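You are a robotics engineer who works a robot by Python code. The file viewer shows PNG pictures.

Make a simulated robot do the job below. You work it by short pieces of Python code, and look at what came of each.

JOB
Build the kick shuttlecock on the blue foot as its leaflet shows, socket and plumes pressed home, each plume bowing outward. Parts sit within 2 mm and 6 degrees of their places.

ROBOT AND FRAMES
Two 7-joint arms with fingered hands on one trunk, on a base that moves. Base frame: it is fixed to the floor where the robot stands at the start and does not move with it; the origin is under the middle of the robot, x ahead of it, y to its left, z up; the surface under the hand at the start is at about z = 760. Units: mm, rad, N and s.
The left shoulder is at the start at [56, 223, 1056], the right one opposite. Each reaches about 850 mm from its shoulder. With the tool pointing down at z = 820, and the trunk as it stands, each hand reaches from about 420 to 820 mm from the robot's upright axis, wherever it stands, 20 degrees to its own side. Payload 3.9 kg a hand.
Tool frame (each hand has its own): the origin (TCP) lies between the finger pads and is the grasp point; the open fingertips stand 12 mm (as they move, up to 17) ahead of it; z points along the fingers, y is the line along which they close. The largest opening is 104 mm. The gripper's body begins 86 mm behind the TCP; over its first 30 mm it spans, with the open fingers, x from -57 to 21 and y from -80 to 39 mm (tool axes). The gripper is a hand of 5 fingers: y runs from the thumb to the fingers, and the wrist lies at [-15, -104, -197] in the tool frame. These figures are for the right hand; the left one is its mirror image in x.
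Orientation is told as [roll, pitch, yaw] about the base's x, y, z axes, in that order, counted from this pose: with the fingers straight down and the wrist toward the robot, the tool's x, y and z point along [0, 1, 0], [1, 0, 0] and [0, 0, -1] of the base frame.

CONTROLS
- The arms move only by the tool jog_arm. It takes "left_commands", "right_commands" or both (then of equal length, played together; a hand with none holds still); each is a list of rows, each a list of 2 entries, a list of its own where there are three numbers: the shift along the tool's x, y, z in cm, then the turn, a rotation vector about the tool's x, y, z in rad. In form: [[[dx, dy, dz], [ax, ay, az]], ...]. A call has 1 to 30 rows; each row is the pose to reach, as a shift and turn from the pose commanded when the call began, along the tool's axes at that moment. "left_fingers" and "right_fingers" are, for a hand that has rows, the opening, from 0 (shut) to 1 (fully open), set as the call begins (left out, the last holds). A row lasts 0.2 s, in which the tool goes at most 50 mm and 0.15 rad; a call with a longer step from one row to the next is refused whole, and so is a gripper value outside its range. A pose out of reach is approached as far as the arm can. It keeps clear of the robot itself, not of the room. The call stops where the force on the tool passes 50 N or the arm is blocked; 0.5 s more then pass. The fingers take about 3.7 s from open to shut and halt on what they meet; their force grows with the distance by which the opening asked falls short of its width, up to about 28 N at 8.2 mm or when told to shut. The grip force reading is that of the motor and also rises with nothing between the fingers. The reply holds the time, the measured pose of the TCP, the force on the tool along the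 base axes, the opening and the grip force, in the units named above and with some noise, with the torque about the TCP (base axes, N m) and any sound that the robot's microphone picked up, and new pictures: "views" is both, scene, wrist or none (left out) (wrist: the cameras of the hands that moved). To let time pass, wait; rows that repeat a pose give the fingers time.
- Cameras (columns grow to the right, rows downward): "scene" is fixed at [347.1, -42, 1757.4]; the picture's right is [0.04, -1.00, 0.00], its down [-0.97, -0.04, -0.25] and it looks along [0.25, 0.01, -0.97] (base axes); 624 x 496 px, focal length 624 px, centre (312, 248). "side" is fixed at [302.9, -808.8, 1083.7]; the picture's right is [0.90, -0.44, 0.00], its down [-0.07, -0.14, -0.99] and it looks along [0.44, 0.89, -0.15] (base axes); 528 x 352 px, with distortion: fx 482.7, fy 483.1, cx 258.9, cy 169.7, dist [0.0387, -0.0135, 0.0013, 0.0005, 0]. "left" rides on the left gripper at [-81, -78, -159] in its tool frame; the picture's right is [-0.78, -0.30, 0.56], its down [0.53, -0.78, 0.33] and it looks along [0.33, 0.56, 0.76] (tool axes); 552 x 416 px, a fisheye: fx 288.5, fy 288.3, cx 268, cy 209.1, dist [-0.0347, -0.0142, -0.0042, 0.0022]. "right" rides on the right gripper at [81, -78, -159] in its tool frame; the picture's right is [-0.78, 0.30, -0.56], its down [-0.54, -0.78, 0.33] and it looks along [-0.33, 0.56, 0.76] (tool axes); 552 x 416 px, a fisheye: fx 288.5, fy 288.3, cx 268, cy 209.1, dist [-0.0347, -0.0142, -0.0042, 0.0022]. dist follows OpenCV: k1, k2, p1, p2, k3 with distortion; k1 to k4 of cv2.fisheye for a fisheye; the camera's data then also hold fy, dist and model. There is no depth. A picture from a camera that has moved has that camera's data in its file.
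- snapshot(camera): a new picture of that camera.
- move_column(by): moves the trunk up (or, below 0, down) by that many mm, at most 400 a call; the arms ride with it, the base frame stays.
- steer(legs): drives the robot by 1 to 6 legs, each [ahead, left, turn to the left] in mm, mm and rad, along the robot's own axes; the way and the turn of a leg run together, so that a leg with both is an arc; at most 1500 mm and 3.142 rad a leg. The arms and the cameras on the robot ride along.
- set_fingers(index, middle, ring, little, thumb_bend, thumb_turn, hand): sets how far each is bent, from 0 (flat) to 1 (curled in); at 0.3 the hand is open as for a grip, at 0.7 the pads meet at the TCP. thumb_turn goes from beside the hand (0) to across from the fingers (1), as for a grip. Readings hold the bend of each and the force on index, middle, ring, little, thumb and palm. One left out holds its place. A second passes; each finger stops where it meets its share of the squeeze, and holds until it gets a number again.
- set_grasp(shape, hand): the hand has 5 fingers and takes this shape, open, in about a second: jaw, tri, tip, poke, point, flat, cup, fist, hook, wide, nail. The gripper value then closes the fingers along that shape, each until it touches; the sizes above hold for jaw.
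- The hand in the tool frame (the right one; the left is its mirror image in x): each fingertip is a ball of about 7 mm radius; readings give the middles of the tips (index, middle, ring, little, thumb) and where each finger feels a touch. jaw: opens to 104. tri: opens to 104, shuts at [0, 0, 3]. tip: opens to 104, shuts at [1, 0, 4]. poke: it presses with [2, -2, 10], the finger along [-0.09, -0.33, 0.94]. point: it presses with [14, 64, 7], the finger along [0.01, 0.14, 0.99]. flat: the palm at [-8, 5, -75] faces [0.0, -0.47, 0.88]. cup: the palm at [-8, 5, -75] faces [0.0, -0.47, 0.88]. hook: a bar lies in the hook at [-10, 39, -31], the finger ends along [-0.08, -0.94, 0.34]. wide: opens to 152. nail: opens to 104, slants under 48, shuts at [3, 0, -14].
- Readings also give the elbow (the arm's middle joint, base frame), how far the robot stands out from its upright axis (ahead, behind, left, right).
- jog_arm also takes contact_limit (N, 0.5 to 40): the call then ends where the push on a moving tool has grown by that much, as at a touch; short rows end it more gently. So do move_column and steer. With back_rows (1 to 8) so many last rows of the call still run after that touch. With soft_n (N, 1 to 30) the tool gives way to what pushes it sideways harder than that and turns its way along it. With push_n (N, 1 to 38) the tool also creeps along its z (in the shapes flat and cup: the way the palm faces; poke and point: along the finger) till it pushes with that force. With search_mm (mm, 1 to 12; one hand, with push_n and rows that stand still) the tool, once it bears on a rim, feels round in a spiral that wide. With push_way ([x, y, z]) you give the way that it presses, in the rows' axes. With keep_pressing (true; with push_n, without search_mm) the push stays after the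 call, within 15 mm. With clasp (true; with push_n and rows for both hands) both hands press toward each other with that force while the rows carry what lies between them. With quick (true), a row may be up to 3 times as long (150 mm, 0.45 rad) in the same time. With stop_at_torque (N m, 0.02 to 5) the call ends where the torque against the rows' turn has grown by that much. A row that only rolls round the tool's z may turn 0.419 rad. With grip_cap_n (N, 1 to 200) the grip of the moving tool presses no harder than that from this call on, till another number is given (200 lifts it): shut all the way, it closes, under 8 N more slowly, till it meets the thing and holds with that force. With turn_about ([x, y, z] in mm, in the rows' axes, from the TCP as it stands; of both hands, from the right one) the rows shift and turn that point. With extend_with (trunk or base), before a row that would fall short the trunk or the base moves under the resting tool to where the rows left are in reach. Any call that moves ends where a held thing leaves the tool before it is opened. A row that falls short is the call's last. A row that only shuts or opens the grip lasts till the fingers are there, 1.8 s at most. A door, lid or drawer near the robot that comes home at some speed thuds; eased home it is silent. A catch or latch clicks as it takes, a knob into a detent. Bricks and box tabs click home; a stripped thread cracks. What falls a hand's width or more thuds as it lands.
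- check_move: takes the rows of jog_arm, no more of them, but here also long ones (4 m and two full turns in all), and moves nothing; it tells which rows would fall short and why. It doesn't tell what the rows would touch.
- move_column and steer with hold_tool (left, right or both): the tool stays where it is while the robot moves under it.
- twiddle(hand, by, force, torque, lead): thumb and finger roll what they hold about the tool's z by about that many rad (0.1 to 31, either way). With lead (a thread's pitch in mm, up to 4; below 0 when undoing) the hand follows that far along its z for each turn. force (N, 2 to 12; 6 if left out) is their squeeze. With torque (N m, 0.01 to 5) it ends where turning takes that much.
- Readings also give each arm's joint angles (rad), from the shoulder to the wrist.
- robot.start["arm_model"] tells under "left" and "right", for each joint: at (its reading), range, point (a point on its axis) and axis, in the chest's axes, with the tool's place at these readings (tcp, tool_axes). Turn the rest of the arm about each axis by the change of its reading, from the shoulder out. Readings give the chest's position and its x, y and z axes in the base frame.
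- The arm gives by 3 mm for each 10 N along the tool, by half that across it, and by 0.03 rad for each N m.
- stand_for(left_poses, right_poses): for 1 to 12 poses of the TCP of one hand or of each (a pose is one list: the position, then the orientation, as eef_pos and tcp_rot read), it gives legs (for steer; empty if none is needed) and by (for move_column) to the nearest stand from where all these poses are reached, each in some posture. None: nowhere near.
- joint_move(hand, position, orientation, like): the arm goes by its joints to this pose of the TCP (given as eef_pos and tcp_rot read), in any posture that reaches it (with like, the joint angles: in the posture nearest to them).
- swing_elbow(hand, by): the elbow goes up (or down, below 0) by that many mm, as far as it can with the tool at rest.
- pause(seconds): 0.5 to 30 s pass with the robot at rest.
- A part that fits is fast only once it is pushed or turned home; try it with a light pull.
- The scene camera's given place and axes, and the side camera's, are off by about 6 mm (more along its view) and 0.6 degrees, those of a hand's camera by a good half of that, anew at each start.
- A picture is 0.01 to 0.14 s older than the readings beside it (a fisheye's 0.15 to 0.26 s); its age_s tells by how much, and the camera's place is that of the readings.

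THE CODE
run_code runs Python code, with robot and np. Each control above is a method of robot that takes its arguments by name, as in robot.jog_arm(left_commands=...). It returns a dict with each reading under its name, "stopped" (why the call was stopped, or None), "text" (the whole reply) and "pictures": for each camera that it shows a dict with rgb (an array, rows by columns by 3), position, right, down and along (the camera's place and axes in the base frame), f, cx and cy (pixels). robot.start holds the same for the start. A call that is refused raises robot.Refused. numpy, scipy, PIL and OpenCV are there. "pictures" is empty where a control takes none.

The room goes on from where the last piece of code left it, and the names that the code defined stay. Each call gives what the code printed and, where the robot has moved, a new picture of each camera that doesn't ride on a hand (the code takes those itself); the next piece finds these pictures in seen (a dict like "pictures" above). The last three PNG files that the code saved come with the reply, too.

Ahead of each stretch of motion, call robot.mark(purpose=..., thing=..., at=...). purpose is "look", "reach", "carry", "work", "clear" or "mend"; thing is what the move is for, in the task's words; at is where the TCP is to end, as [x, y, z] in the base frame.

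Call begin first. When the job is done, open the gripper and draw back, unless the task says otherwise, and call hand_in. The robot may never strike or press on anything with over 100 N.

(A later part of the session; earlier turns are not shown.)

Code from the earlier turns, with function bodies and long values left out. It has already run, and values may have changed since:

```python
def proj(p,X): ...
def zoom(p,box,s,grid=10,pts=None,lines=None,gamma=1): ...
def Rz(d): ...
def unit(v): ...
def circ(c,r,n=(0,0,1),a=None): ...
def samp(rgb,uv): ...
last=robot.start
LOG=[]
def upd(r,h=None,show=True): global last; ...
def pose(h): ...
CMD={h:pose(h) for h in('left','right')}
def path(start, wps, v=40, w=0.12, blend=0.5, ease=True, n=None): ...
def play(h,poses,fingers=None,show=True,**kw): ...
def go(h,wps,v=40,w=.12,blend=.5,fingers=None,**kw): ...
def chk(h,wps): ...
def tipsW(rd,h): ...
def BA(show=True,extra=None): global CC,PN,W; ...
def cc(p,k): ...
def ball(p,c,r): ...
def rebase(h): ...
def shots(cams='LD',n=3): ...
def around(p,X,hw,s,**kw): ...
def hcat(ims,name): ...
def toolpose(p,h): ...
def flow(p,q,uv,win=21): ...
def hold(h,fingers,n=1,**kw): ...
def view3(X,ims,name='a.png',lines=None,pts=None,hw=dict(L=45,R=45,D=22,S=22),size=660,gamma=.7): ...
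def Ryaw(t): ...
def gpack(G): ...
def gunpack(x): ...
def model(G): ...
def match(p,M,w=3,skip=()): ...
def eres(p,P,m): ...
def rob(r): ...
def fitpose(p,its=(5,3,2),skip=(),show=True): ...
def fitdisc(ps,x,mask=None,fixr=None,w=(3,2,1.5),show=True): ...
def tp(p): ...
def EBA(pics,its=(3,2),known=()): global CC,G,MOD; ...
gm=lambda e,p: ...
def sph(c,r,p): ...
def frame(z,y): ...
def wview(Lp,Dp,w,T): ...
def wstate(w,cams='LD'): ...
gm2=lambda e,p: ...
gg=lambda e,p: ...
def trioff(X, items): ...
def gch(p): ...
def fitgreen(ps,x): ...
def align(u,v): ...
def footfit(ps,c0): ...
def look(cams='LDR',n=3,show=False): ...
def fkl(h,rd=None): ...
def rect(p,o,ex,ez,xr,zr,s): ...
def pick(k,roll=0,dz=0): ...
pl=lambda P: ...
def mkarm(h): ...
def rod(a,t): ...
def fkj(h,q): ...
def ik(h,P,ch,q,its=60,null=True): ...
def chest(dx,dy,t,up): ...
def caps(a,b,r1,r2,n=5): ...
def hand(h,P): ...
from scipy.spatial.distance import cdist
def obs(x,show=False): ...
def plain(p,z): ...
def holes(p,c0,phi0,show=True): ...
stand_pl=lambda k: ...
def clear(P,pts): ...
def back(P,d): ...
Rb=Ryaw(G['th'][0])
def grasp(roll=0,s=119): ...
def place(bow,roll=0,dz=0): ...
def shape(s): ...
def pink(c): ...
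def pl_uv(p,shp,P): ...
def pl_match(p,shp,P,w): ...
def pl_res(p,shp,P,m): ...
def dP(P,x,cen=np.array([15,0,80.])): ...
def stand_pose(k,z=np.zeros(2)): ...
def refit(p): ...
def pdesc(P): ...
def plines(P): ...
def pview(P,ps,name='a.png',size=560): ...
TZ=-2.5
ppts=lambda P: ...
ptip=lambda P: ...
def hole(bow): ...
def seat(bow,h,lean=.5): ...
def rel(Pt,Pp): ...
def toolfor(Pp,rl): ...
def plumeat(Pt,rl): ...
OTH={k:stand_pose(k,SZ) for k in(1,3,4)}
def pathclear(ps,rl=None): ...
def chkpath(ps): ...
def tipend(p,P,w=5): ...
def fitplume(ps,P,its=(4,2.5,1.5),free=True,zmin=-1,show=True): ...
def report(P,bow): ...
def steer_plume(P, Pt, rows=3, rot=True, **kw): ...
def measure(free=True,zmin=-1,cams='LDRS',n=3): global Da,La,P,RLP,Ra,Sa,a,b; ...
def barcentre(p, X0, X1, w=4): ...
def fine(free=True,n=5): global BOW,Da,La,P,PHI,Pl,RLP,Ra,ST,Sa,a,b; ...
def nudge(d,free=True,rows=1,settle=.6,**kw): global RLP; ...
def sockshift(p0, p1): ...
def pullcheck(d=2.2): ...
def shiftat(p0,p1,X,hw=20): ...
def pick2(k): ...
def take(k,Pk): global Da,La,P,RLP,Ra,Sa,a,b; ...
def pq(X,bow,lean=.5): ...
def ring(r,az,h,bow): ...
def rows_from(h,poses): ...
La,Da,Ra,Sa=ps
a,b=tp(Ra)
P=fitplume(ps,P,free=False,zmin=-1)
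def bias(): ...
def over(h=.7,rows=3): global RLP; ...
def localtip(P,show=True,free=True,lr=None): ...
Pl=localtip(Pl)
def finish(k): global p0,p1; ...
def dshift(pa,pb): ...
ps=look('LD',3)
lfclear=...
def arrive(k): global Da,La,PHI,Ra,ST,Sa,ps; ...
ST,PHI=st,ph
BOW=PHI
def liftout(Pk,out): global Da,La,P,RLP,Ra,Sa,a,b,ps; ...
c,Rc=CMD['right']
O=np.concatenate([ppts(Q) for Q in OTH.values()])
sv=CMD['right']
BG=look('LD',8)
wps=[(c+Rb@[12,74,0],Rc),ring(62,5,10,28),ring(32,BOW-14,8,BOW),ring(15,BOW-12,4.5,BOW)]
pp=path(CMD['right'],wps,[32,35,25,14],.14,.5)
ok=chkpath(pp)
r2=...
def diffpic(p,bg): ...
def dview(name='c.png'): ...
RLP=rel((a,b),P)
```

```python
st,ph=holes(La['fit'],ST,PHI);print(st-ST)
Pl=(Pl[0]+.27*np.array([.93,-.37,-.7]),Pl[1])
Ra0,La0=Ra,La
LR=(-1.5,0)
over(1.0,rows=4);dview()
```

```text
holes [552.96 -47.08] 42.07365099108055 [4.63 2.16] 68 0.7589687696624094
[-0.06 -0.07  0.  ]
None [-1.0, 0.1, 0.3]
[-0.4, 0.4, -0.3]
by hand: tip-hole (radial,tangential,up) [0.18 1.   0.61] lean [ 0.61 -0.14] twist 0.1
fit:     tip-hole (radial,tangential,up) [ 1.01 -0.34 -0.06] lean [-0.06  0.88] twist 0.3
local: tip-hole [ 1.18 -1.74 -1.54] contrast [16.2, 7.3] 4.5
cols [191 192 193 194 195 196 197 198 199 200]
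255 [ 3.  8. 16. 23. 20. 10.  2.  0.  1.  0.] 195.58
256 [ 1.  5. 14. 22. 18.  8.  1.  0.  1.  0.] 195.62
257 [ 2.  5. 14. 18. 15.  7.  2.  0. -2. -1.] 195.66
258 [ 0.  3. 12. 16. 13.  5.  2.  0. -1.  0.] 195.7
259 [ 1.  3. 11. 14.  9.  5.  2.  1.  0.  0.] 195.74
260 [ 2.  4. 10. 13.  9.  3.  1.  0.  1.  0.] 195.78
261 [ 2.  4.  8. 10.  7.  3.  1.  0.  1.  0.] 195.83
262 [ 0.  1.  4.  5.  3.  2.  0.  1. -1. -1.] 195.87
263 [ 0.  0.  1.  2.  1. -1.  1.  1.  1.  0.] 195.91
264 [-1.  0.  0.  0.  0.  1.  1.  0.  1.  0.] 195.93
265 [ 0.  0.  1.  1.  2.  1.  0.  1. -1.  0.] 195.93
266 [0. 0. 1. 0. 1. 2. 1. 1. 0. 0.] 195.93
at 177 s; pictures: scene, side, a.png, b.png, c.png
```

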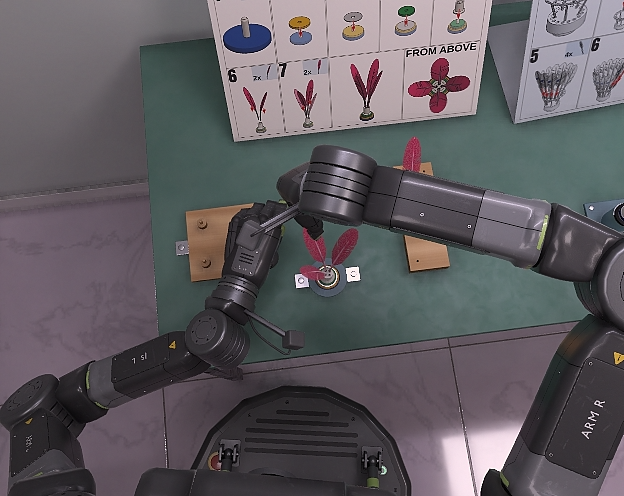

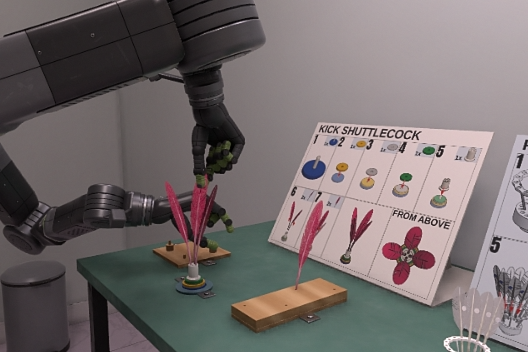

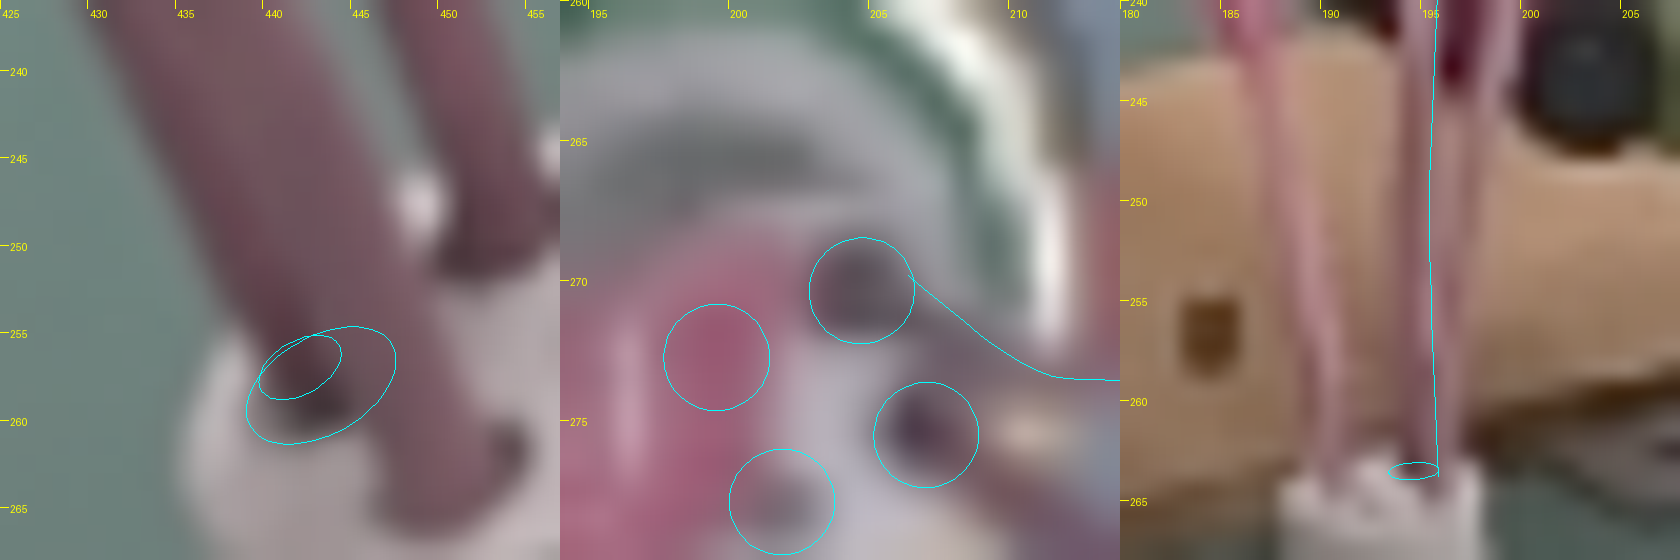

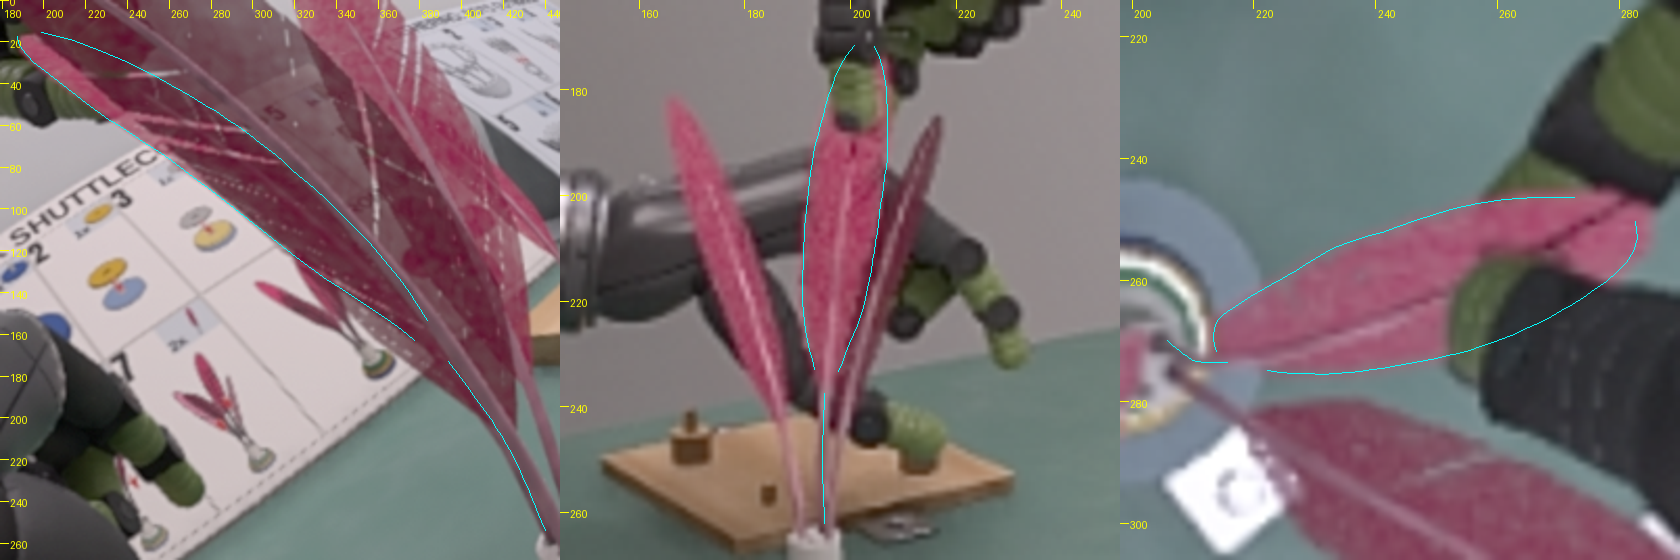

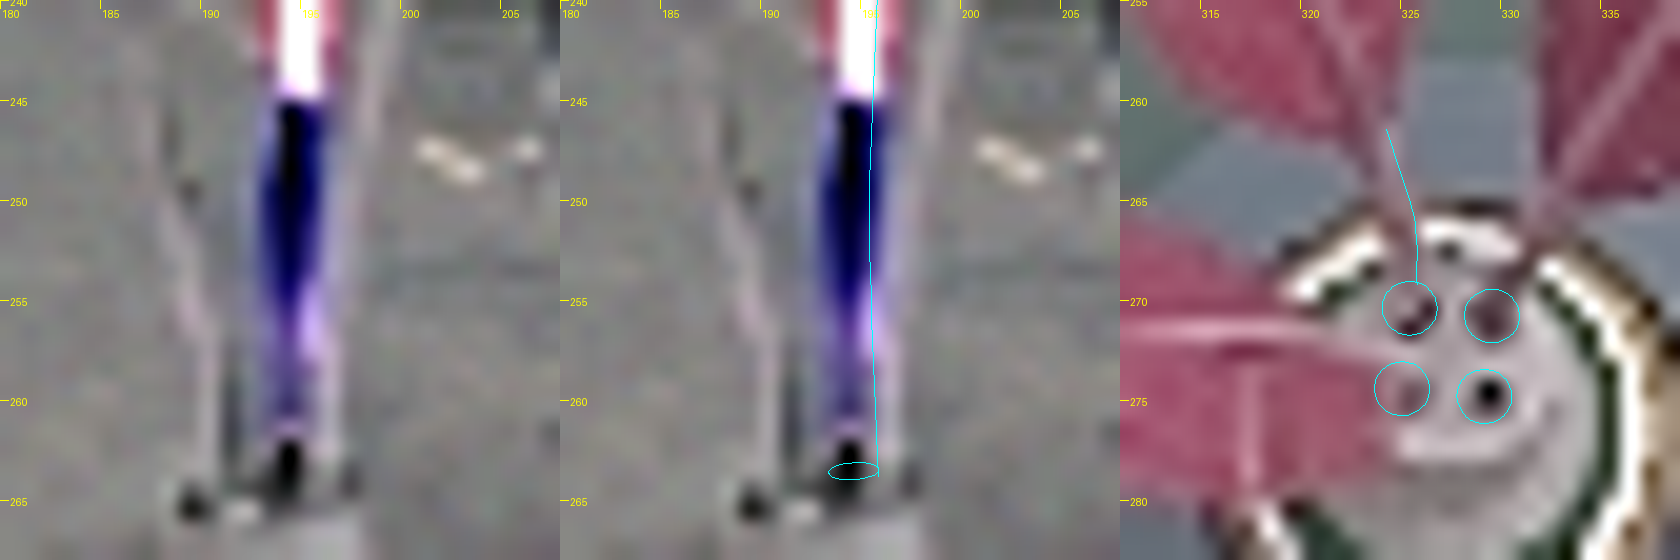

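```python
def cline(P,z):
    L=np.r_[[ptip(P)],plines(P)[0]];s=(L-ptip(P))@P[1][:,2];return np.stack([np.interp(z,s,L[:,i]) for i in range(3)],-1)
def ledge(p,P,side,z=(5,12)):
    X=cline(P,np.linspace(*z,12));u=proj(p,X);d=unit(u[-1]-u[0]);n=np.array([-d[1],d[0]]);n*=np.sign(n[0])
    sd=unit(np.cross(X[-1]-X[0],X[0]-p['position']));k=(proj(p,X[6]+sd)[0]-u[6])@n
    t=np.arange(0,8,.05)*side;cc=samp(p['rgb'],u[:,None]+t[None,:,None]*n).mean(0);s=cc[:,0]+cc[:,2]-2*cc[:,1]
    mid=(s[:10].mean()+s[-10:].mean())/2;i=np.argmax(s<mid)
    return t[i]/abs(k),sd*np.sign(k)
def dcent(p,P,rows):
    q=diffpic(p,BG[1]);s=q['rgb']@[.0,-1,1.];pr=proj(q,cline(P,np.linspace(0,35,36)));o=[]
    for y in rows:
        x=np.interp(y+.5,pr[::-1,1],pr[::-1,0]);xs=np.arange(int(x)-4,int(x)+5);w=np.clip(s[y,xs]-3,0,None);o.append((w@(xs+.5))/w.sum()-x)
    return np.array(o)*1.72
Pst=plumeat(tp(Ra0),RLP);Ph=plumeat((a,b),RLP);report(Pst,BOW);report(Ph,BOW)
for z in ((4,8),(8,13),(13,18)):print(z,'standoff L edges',ledge(La0['fit'],Pst,-1,z)[0],ledge(La0['fit'],Pst,1,z)[0],'now',ledge(La['fit'],Ph,-1,z))
print(dcent(Da,Ph,range(247,258)))
st,ph=holes(La['fit'],ST,PHI);print(st-ST)
eL=ledge(La['fit'],Ph,-1,(5,14));dl=eL[0]-ledge(La0['fit'],Pst,-1,(5,14))[0];dd=dcent(Da,Ph,range(248,255)).mean()
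x=np.linalg.solve([eL[1][:2],[.95,-.31]],[dl,dd]);Pl=(Ph[0]+np.r_[x,0],Ph[1]);report(Pl,BOW)
# socket centre in the side picture against the model
g=np.float32(Da['fit']['rgb']).mean(2)[268:275].mean(0);xs=np.arange(len(g))+.5;u=proj(Da['fit'],ST+[0,0,-13])[0];gr=np.diff(g);xm=xs[:-1]+.5
l=slice(int(u[0])-8,int(u[0])-3);rr=slice(int(u[0])+2,int(u[0])+8);print(u,g[184:203].round())
hcat([around(Ra['fit'],hole(BOW),10,28,grid=5,gamma=.7,lines=ls) for ls in ([],[proj(Ra['fit'],l) for l in [circ(hole(BOW),2.15),cline(Pl,np.arange(1,30))]])]+[around(Ra0['fit'],ptip(Pst),10,28,grid=5,gamma=.7,lines=[proj(Ra0['fit'],cline(Pst,np.arange(1,30)))])],'a.png')
```

```text
tip-hole (radial,tangential,up) [ 7.52 -4.79  5.34] lean [ 1.42 -0.22] twist 0.7
tip-hole (radial,tangential,up) [0.18 1.   0.61] lean [ 0.61 -0.14] twist 0.1
(4, 8) standoff L edges -1.365712144954999 1.3888598084288124 now (np.float64(-1.1888265412759864), array([-0.39, -0.92,  0.01]))
(8, 13) standoff L edges -1.482142515220524 1.2313183972601278 now (np.float64(-1.343825923271517), array([-0.39, -0.92,  0.01]))
(13, 18) standoff L edges -1.6375651002684826 1.0318903371554822 now (np.float64(-1.4900494052167625), array([-0.39, -0.92,  0.02]))
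[1.25 1.12 1.05 0.97 1.17 0.97 0.98 1.06 0.95 1.02 0.86]
holes [553.03 -47.1 ] 41.63417127592859 [4.64 2.17] 66 0.6174202017359331
[ 0.01 -0.09  0.  ]
tip-hole (radial,tangential,up) [ 0.48 -0.03  0.61] lean [ 0.61 -0.14] twist 0.1
[193.58 271.69] [ 62.  62.  61.  57.  74.  85.  92.  98. 106. 111. 116. 121. 125. 129.  84.  59.  61.  62.  62.]
at 177 s; pictures: a.png
```

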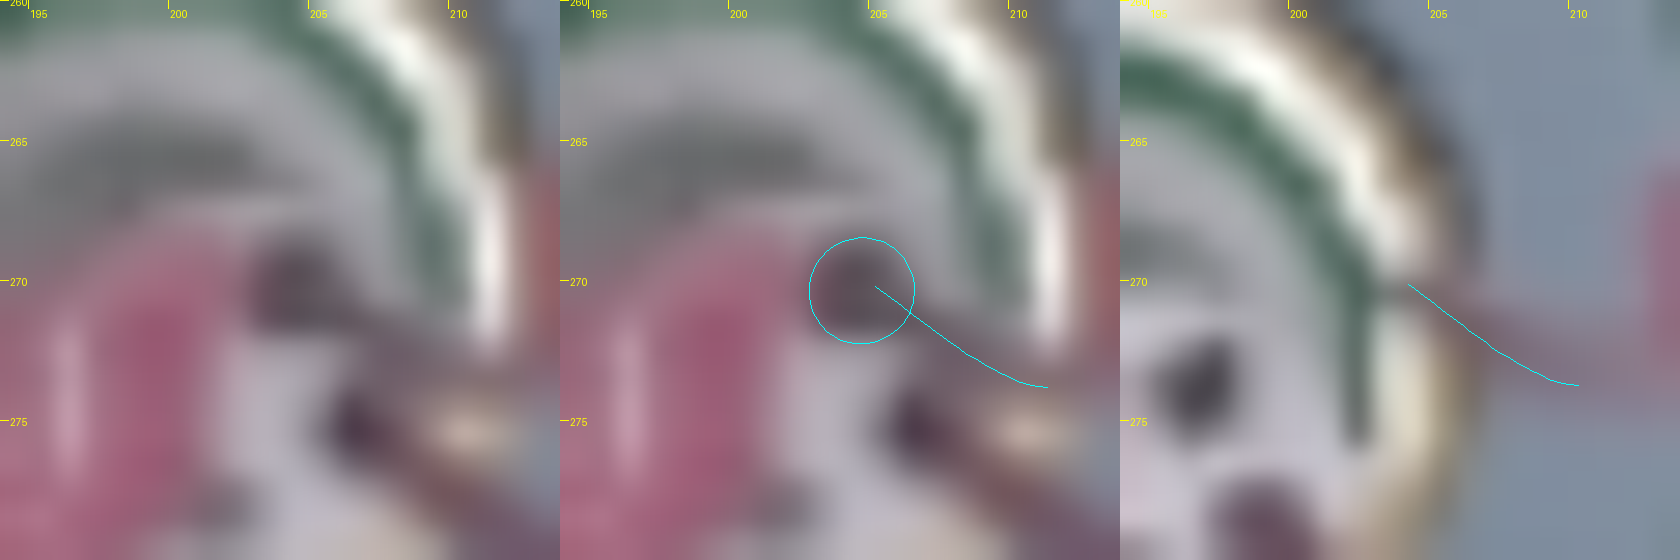

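```python
def press(dr,dt,depth=18):
    global RLP,La,Da,Ra,Sa,a,b,ps
    RLP=rel((a,b),Pl);c,Rc=CMD['right'];d=Rz(BOW)@[dr,dt,0]
    robot.mark(purpose='work',thing='plume',at=[float(x) for x in c+d+[0,0,-15]])
    r=play('right',[(c+d+[0,0,-z],Rc) for z in np.r_[.1,.6,np.linspace(1.5,depth,15)]],show=False,contact_limit=4)
    print(r['stopped'],'F',r['right_ft_force'],'heard',r.get('heard'),r['right_finger forces'])
    La,Da,Ra,Sa=ps=look('LDRS',4);a,b=tp(Ra);Ph=plumeat((a,b),RLP);report(Ph,BOW)
    view3(ST+[0,0,4],[La,Da,Ra],pts=[hole(BOW)],hw=dict(L=30,D=16,R=16),size=560);pview(Ph,[La,Da,Ra],'b.png');return r
r=press(-.45,0)
```

```text
stopped in row 7 (right hand): the force on the tool changed by as much as was asked; the commanded pose now lies on the row's line, as far along as the tool got F [0.4, 0.7, 1.4] heard None [5.8, 0.0, 0.0, 0.0, 6.1, 0.1]
tip-hole (radial,tangential,up) [ 0.9  -0.32 -0.99] lean [ 0.45 -0.04] twist 0.1
at 179 s; pictures: scene, side, a.png, b.png
```

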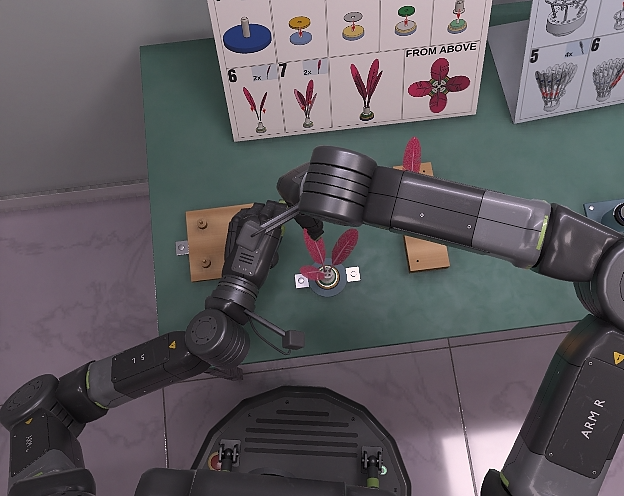

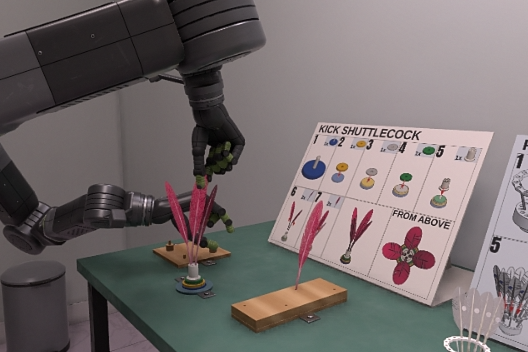

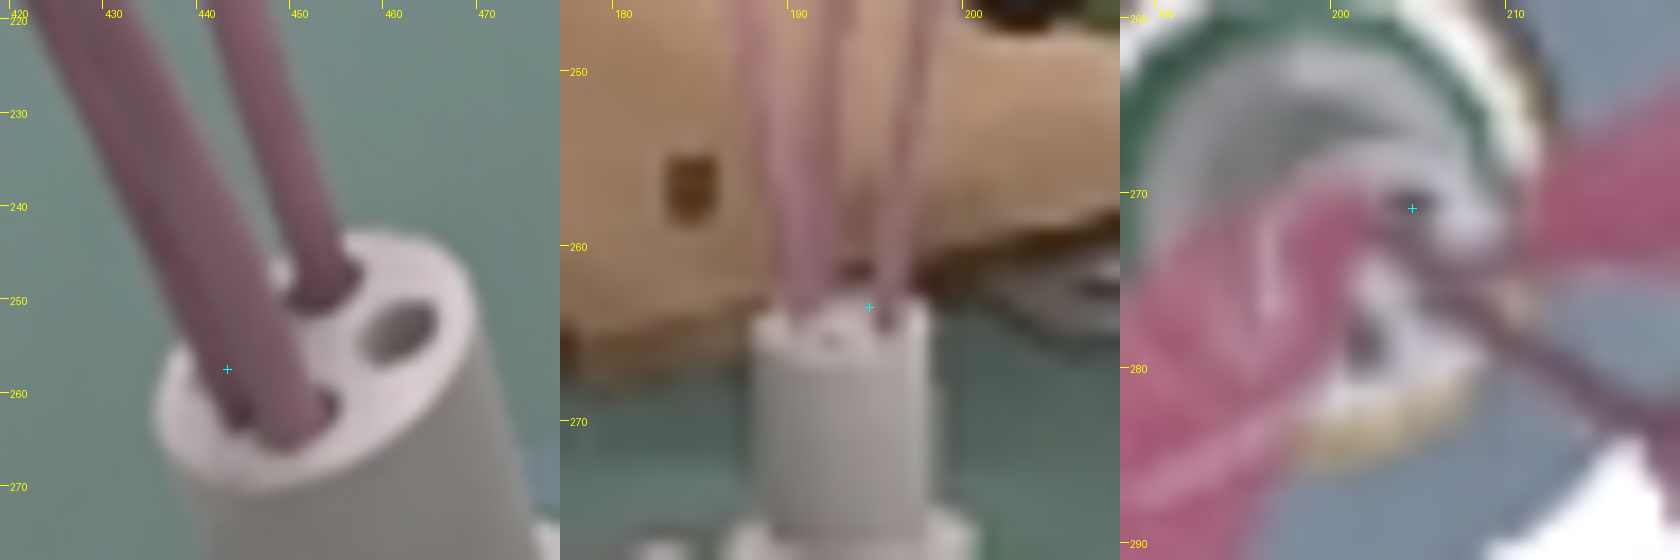

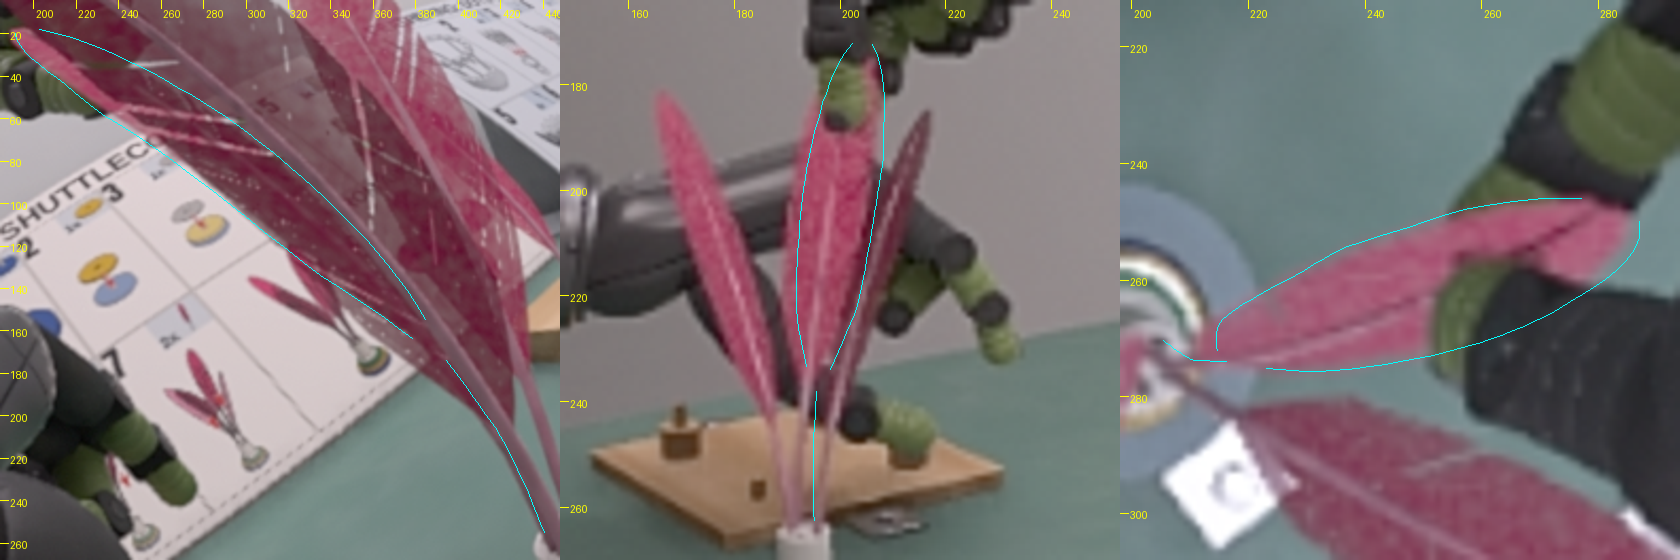

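```python
print(r['right_fingertips'],r['right_bend'],r.get('right_touch'),r['right_grasp_force'],r['right_ft_torque'])
print(r2['right_fingertips'],r2['right_bend'],r2.get('right_touch'))
for l in LOG[-8:]:
    try:print(l['clock'],l['right_fingertips'][0],l['right_fingertips'][4],l['right_bend'],l['right_finger forces'],l['right_joint angles'],l['right_eef_pos'])
    except Exception as e:print(type(l),str(l)[:200])
P=fitplume([Da,Ra,Sa],plumeat((a,b),RLP),free=False,zmin=5);P=fitplume([Da,Ra,Sa],P,free=False,zmin=5);report(P,BOW)
hcat([zoom(p['fit'],(190,230,300,300),8) if False else around(p['fit'],tp(p)[0]+tp(p)[1]@[0,0,30],60,7,grid=10,gamma=.7) for p in (Ra0,Ra)],'a.png')
pview(P,[Sa,Da,Ra],'b.png');Pl=P;dview()
```

```text
[[3.4, 3.2, 4.4], [-9.1, -3.2, -58.3], [-25.3, -5.3, -65.4], [-37.3, -5.6, -71.3], [0.1, -8.9, 2.9]] [0.71, 1.0, 1.0, 1.0, 0.69, 1.0] [[1.3, -1.7, 2.0], None, None, None, [1.3, -3.0, 2.9]] 7.1 [0.06, -0.01, 0.03]
[[2.4, 3.7, 2.8], [-9.1, -3.2, -58.3], [-25.3, -5.3, -65.4], [-37.3, -5.6, -71.3], [-0.1, -8.1, 2.4]] [0.71, 1.0, 1.0, 1.0, 0.69, 1.0] [[0.7, -1.1, 2.8], None, None, None, [-0.1, -2.4, 3.3]]
168.6 [-0.7, 17.2, 3.8] [-0.6, -16.9, 3.5] [0.62, 0.93, 0.95, 0.97, 0.62, 1.0] [0.0, 0.0, 0.0, 0.1, 0.1, 0.0] [1.939, 0.363, -1.815, 0.904, -1.459, 1.422, -2.599] [780.6, -194.6, 898.9]
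170.6 [2.4, 3.7, 2.8] [-0.1, -8.1, 2.4] [0.71, 0.98, 1.0, 1.0, 0.69, 1.0] [5.3, 0.0, 0.0, 0.0, 5.4, 0.0] [1.937, 0.363, -1.815, 0.906, -1.461, 1.422, -2.599] [780.6, -194.5, 898.7]
172.2 [2.4, 3.7, 2.8] [-0.1, -8.1, 2.4] [0.71, 1.0, 1.0, 1.0, 0.69, 1.0] [5.3, 0.0, 0.1, 0.0, 5.4, 0.0] [2.002, 0.335, -1.787, 0.841, -1.436, 1.508, -2.641] [779.9, -193.8, 948.1]
174.8 [2.4, 3.7, 2.8] [-0.1, -8.1, 2.4] [0.71, 1.0, 1.0, 1.0, 0.69, 1.0] [5.5, 0.0, 0.1, 0.0, 5.5, 0.1] [2.073, 0.386, -1.676, 1.716, -1.435, 1.347, -2.4] [594.1, -19.9, 940.8]
175.3 [2.4, 3.7, 2.8] [-0.1, -8.1, 2.4] [0.71, 1.0, 1.0, 1.0, 0.69, 1.0] [5.3, 0.0, 0.0, 0.0, 5.4, 0.0] [2.073, 0.386, -1.676, 1.714, -1.433, 1.349, -2.4] [594.3, -20.0, 940.9]
176.5 [2.4, 3.7, 2.8] [-0.1, -8.1, 2.4] [0.71, 1.0, 1.0, 1.0, 0.69, 1.0] [5.4, 0.0, 0.0, 0.0, 5.4, 0.0] [2.08, 0.407, -1.693, 1.772, -1.445, 1.321, -2.354] [584.8, -23.7, 936.9]
177.0 [2.2, 3.2, 3.0] [-0.1, -8.1, 2.4] [0.71, 1.0, 1.0, 1.0, 0.69, 1.0] [5.0, 0.1, 0.1, 0.0, 5.0, 0.0] [2.082, 0.407, -1.695, 1.777, -1.452, 1.318, -2.349] [584.8, -23.4, 936.8]
178.9 [3.4, 3.2, 4.4] [0.1, -8.9, 2.9] [0.71, 1.0, 1.0, 1.0, 0.69, 1.0] [5.8, 0.0, 0.0, 0.0, 6.1, 0.1] [2.079, 0.408, -1.695, 1.778, -1.456, 1.316, -2.347] [585.4, -21.9, 934.8]
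plume fit [('D', 0, 30, 0.5), ('R', 7, 46, 0.4), ('S', 16, 51, 0.4)] [-3.35  1.    0.91] [2.48 0.71 4.5 ]
plume fit [('D', 0, 30, 0.5), ('R', 7, 47, 0.4), ('S', 15, 51, 0.3)] [0.03 0.03 0.1 ] [-0.01 -0.03  0.02]
tip-hole (radial,tangential,up) [-1.96  5.    0.26] lean [ 1.24 -2.48] twist 4.6
cols [187 188 189 190 191 192 193 194 195 196]
254 [-1.  0.  2.  6. 16. 18. 13.  5.  0.  1.] 191.78
255 [ 0.  2.  3.  7. 16. 19. 12.  4.  2.  1.] 191.76
256 [ 0.  2.  3.  7. 14. 17. 10.  6.  2.  1.] 191.74
257 [-1.  1.  3.  8. 14. 17. 12.  5.  2.  1.] 191.71
258 [ 0.  0.  3.  8. 13. 16. 12.  6.  3.  1.] 191.69
259 [-1. -1.  2.  6. 14. 17. 12.  4.  1.  2.] 191.67
260 [-1. -1.  2.  6. 13. 15. 11.  6.  2.  0.] 191.64
261 [-2.  0.  1.  5. 12. 13. 10.  3.  2.  1.] 191.62
262 [-1. -1.  0.  3.  6.  8.  5.  3.  2.  1.] 191.59
263 [-1. -2.  0.  1.  4.  5.  3.  2.  1.  0.] 191.56
264 [-1. -1. -1.  0.  1.  0.  1.  1.  0.  0.] 191.56
265 [ 0. -1. -1. -1.  0.  1.  0.  1.  2.  0.] 191.56
at 179 s; pictures: a.png, b.png, c.png
```

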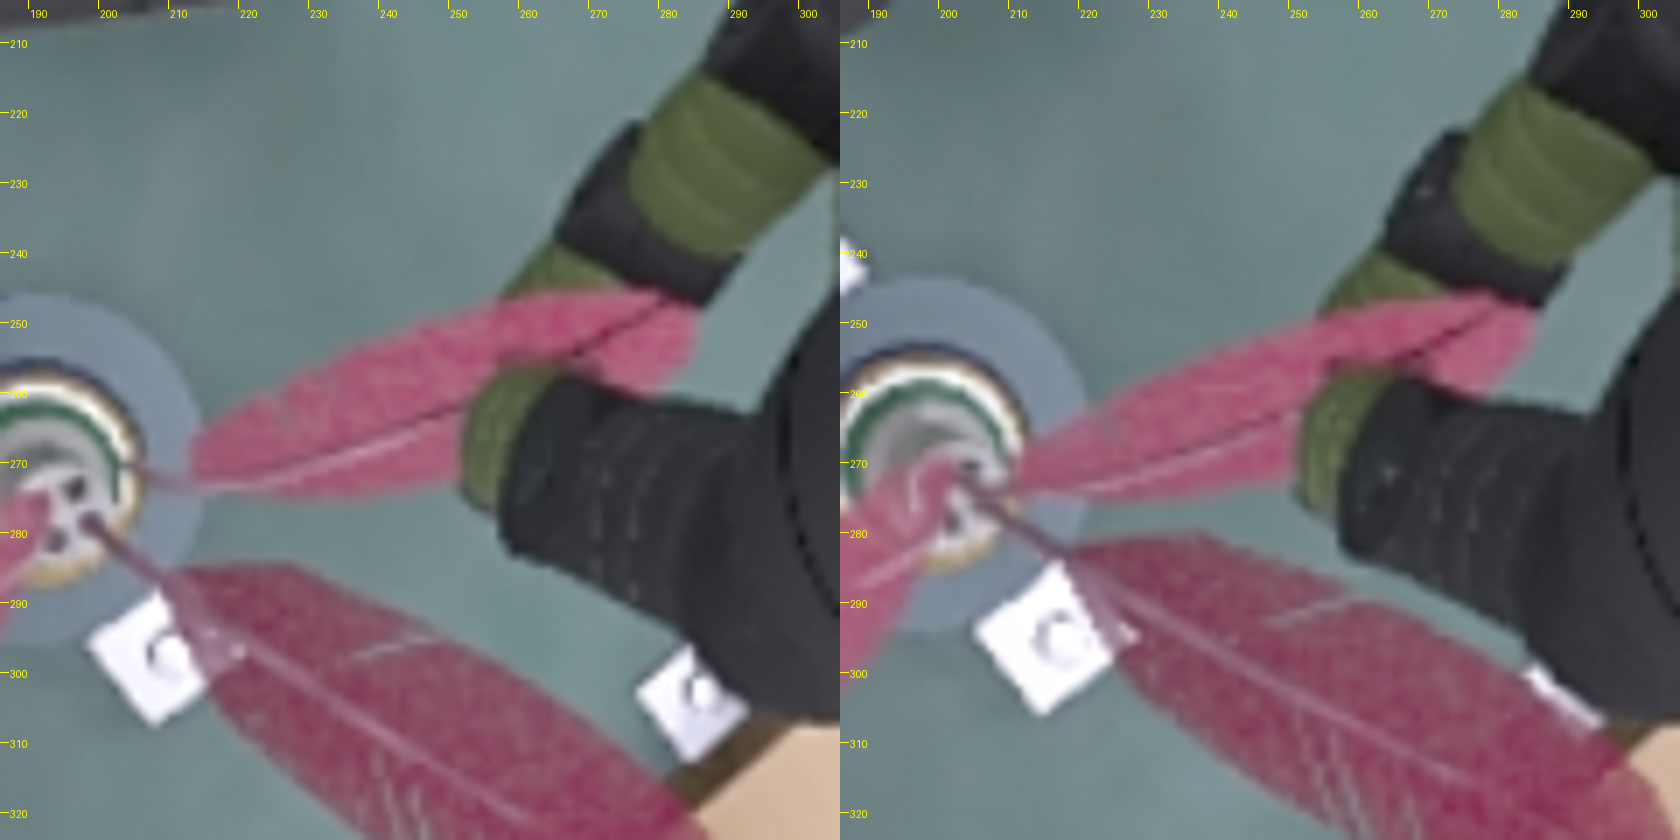

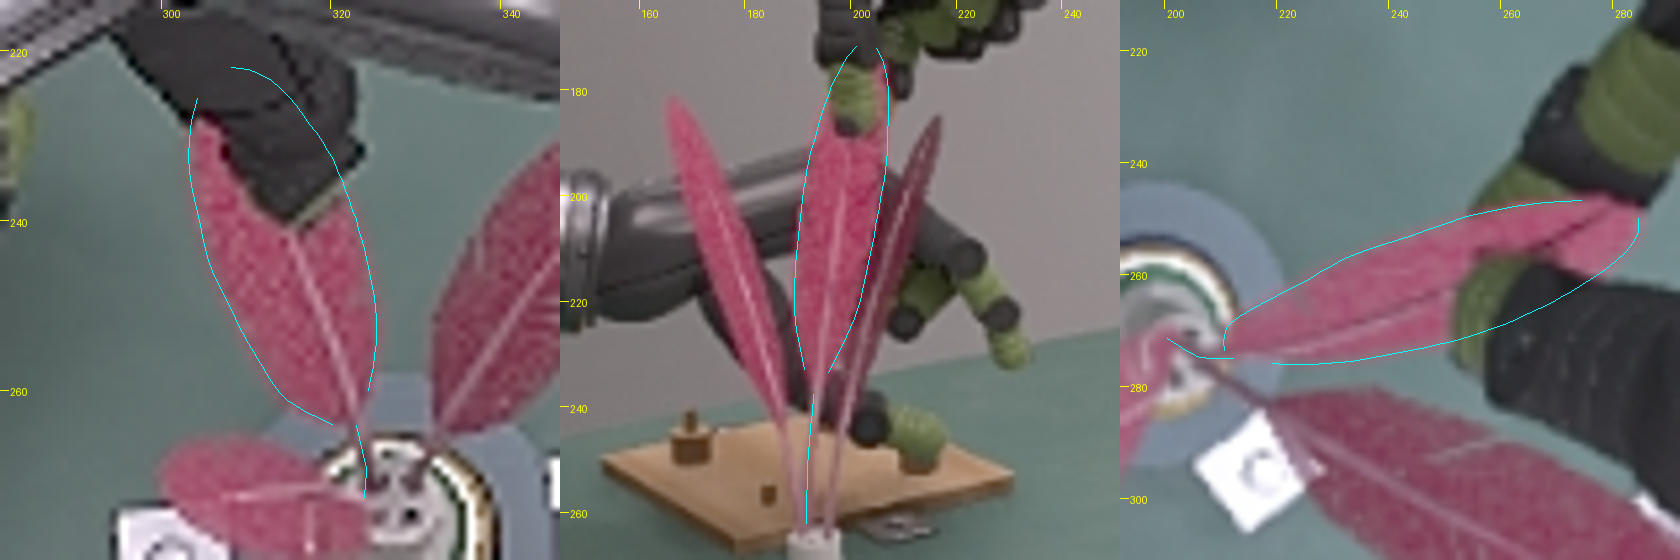

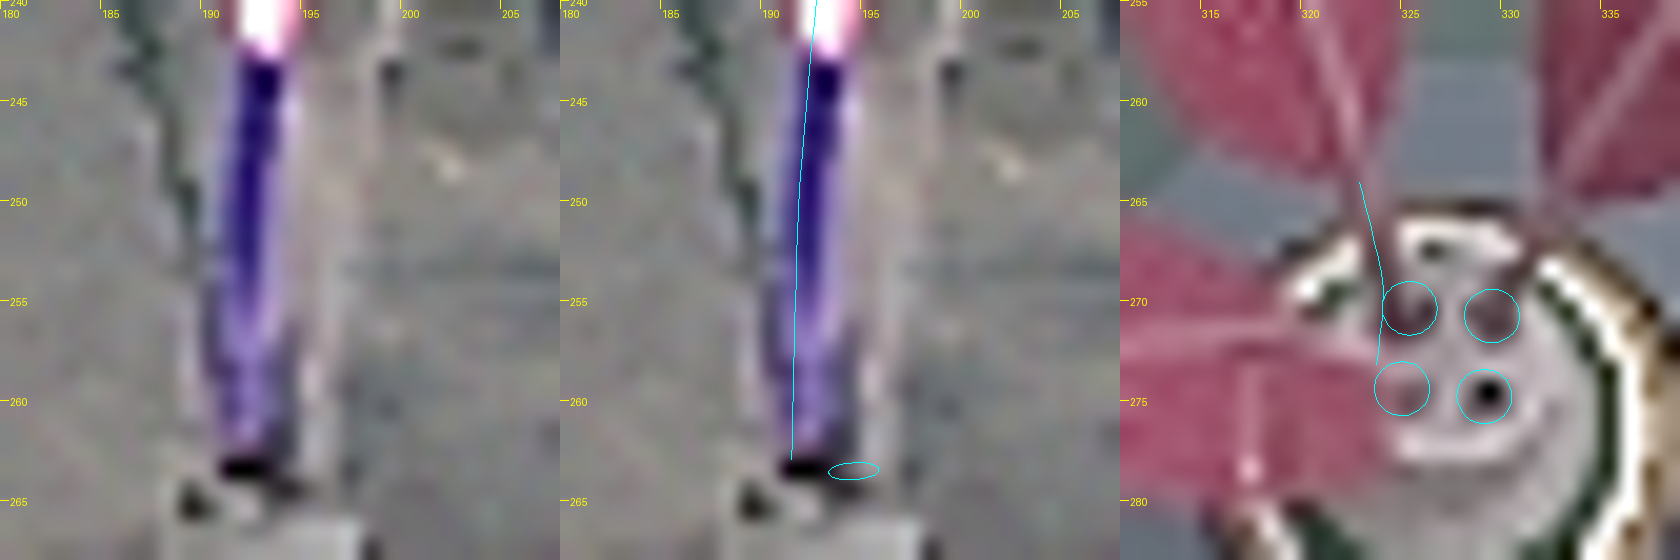

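```python
RLP=rel((a,b),P);CMD['right']=(a,b)
robot.mark(purpose='mend',thing='plume',at=[float(x) for x in a+[0,0,2.5]])
c,Rc=CMD['right'];r=play('right',[(c+[0,0,2.6],Rc)],show=False);r2=robot.pause(seconds=.7);upd(r2,'right',False)
def fingers():l=last;print('F',l['right_ft_force'],'tips',l['right_fingertips'][0],l['right_fingertips'][4],l['right_finger forces'],l['right_grasp_force'])
fingers()
def fine3(refit=True):
    global La,Da,Ra,Sa,P,Pl,a,b,ps
    La,Da,Ra,Sa=ps=look('LDR',7)+look('S',4);a,b=tp(Ra);P=plumeat((a,b),RLP);print('by hand ',end='');report(P,BOW)
    if refit:
        P=fitplume([Da,Ra,Sa],P,its=(2.5,1.5,1.5),free=False,zmin=40,show=False);print('vane fit ',end='');report(P,BOW)
    Pl=P
    for it in range(2):
        eL=ledge(La['fit'],Pl,-1,(6,13));dl=eL[0]+1.44;dd=dcent(Da,Pl,range(247,254))
        x=np.linalg.solve([eL[1][:2],[.95,-.31]],[dl,dd.mean()+.15]);Pl=(Pl[0]+np.r_[x,0],Pl[1])
    print('local ',end='');report(Pl,BOW);print(dd,dl)
    ql=cline(Pl,np.arange(.85,30));hl=circ(hole(BOW),2.15)
    hcat([around(La['fit'],hole(BOW)+[0,0,3],16,17.5,grid=5,gamma=.7,lines=[proj(La['fit'],l) for l in [hl,circ(ql[0],1.2),ql-1.4*eL[1]]]),
      around(Ra['fit'],hole(BOW),10,28,grid=5,gamma=.7,lines=[proj(Ra['fit'],l) for l in [hl,ql]]),
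      around(Da['fit'],hole(BOW)+[0,0,16],14,20,grid=5,gamma=.7,lines=[proj(Da['fit'],l) for l in [hl,ql]])],'a.png')
    pview(P,[Sa,Da,Ra],'b.png')
fine3()
```

```text
F [-0.5, -0.5, -0.3] tips [3.4, 3.2, 4.4] [0.3, -9.4, 2.7] [5.8, 0.1, 0.0, 0.1, 5.8, 0.0] 7.2
by hand tip-hole (radial,tangential,up) [-2.67  4.31  2.32] lean [ 1.23 -2.47] twist 4.6
vane fit tip-hole (radial,tangential,up) [-2.01  5.06  2.3 ] lean [ 0.95 -2.53] twist 4.1
local tip-hole (radial,tangential,up) [-1.58  3.73  2.3 ] lean [ 0.95 -2.53] twist 4.1
[-0.19 -0.14 -0.25 -0.21 -0.25 -0.17  0.03] -0.04873590347100265
at 180 s; pictures: scene, side, a.png, b.png
```

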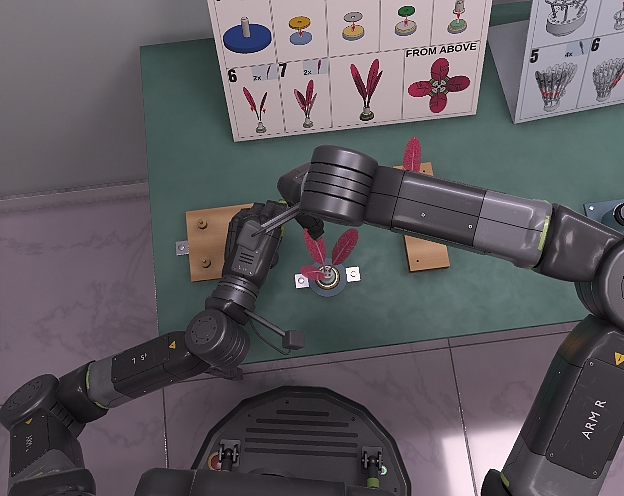

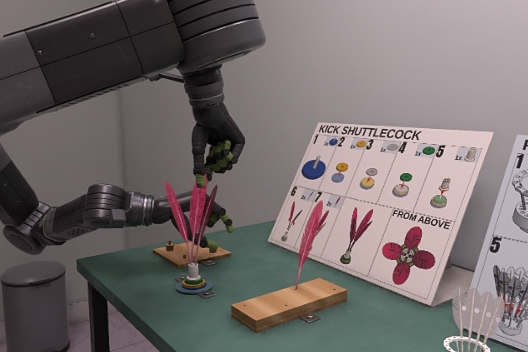

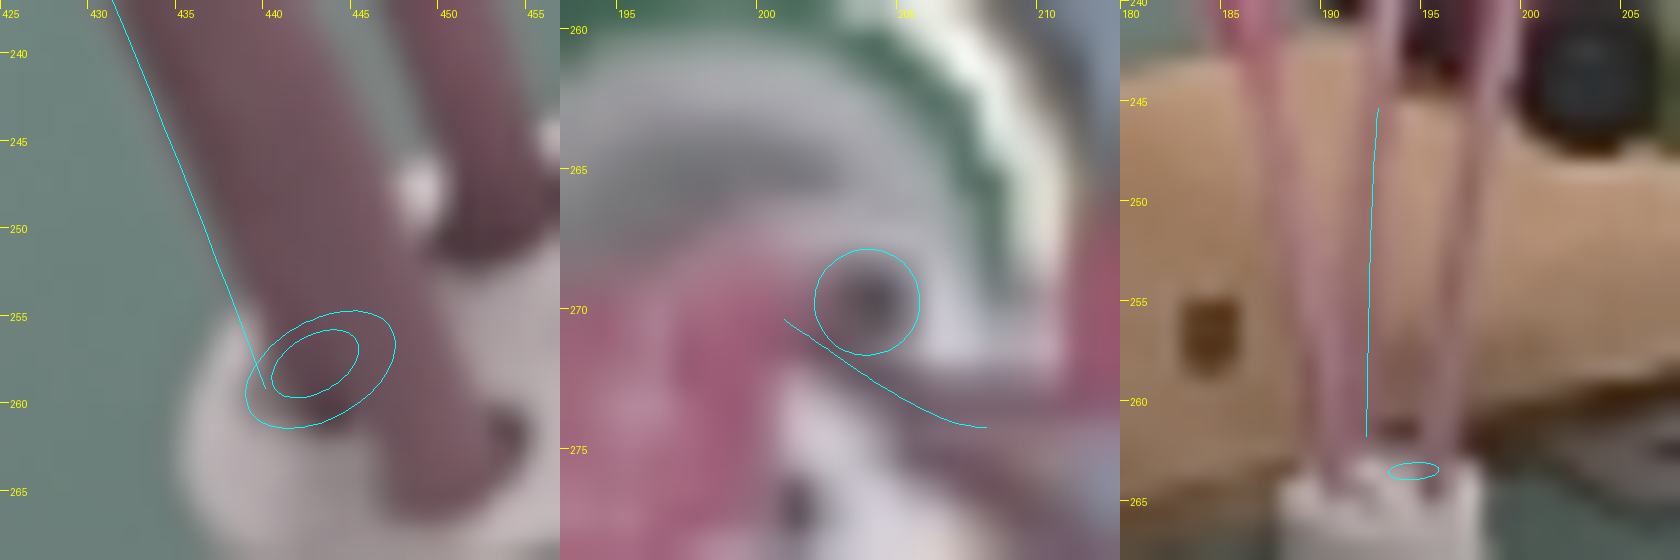

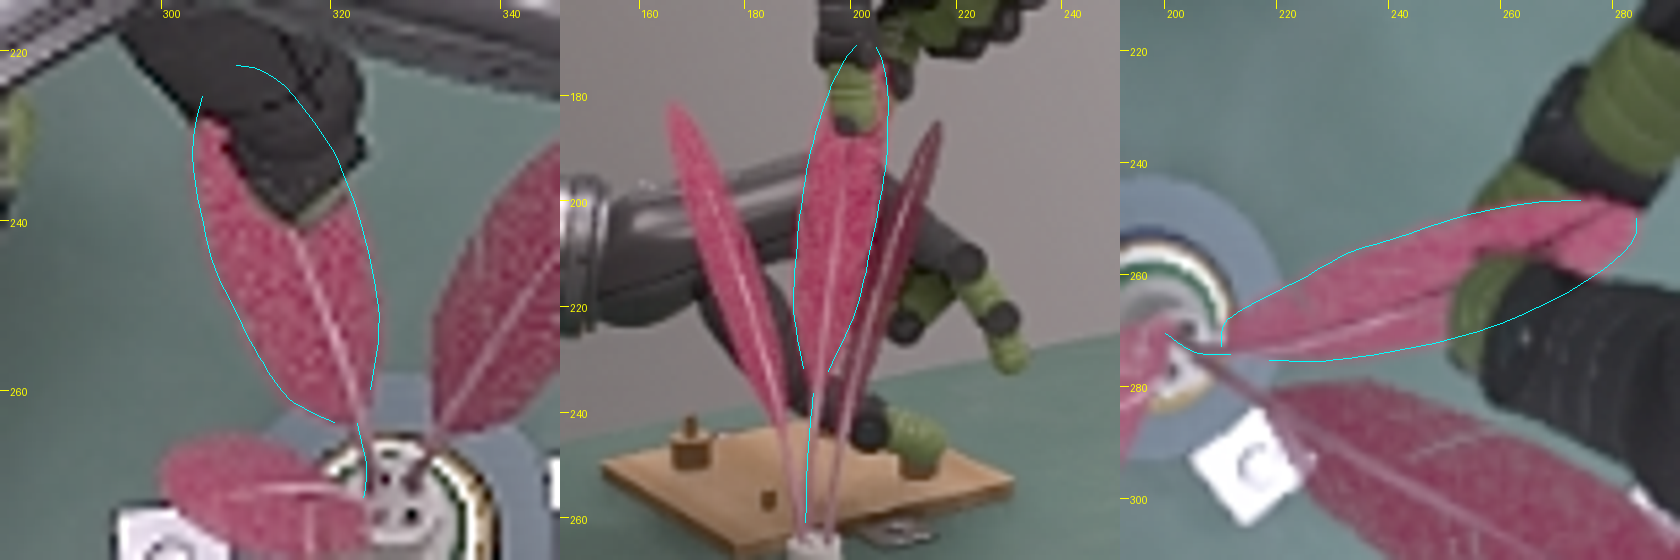

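```python
def swing(P,Pl):
    q=P[0]+P[1]@[31,0,131];A=align(unit(ptip(P)-q),unit(ptip(Pl)-q));R=A@P[1];return ptip(Pl)-TZ*R[:,2],R
Pl=swing(P,Pl);report(Pl,BOW)
RLP=rel((a,b),Pl);CMD['right']=(a,CMD['right'][1])
robot.mark(purpose='mend',thing='plume',at=[float(x) for x in toolfor(seat(BOW,1),RLP)[0]])
r=steer_plume(Pl,seat(BOW,1.0),rows=3,show=False);r2=robot.pause(seconds=.8);upd(r2,'right',False);fingers();fine3()
```

```text
tip-hole (radial,tangential,up) [-1.58  3.73  2.3 ] lean [ 0.78 -1.98] twist 4.3
F [-0.4, 0.5, 0.7] tips [3.4, 3.2, 4.4] [0.3, -9.4, 2.7] [6.0, 0.1, 0.0, 0.1, 5.9, 0.0] 6.9
by hand tip-hole (radial,tangential,up) [-0.48  0.68  2.06] lean [ 0.63 -0.04] twist -0.1
vane fit tip-hole (radial,tangential,up) [-0.78  2.55  1.76] lean [ 0.76 -0.42] twist -1.4
local tip-hole (radial,tangential,up) [-0.24  0.96  1.76] lean [ 0.76 -0.42] twist -1.4
[-0.04 -0.13 -0.29 -0.25 -0.1  -0.24 -0.12] -0.056738639983323624
at 182 s; pictures: scene, side, a.png, b.png
```

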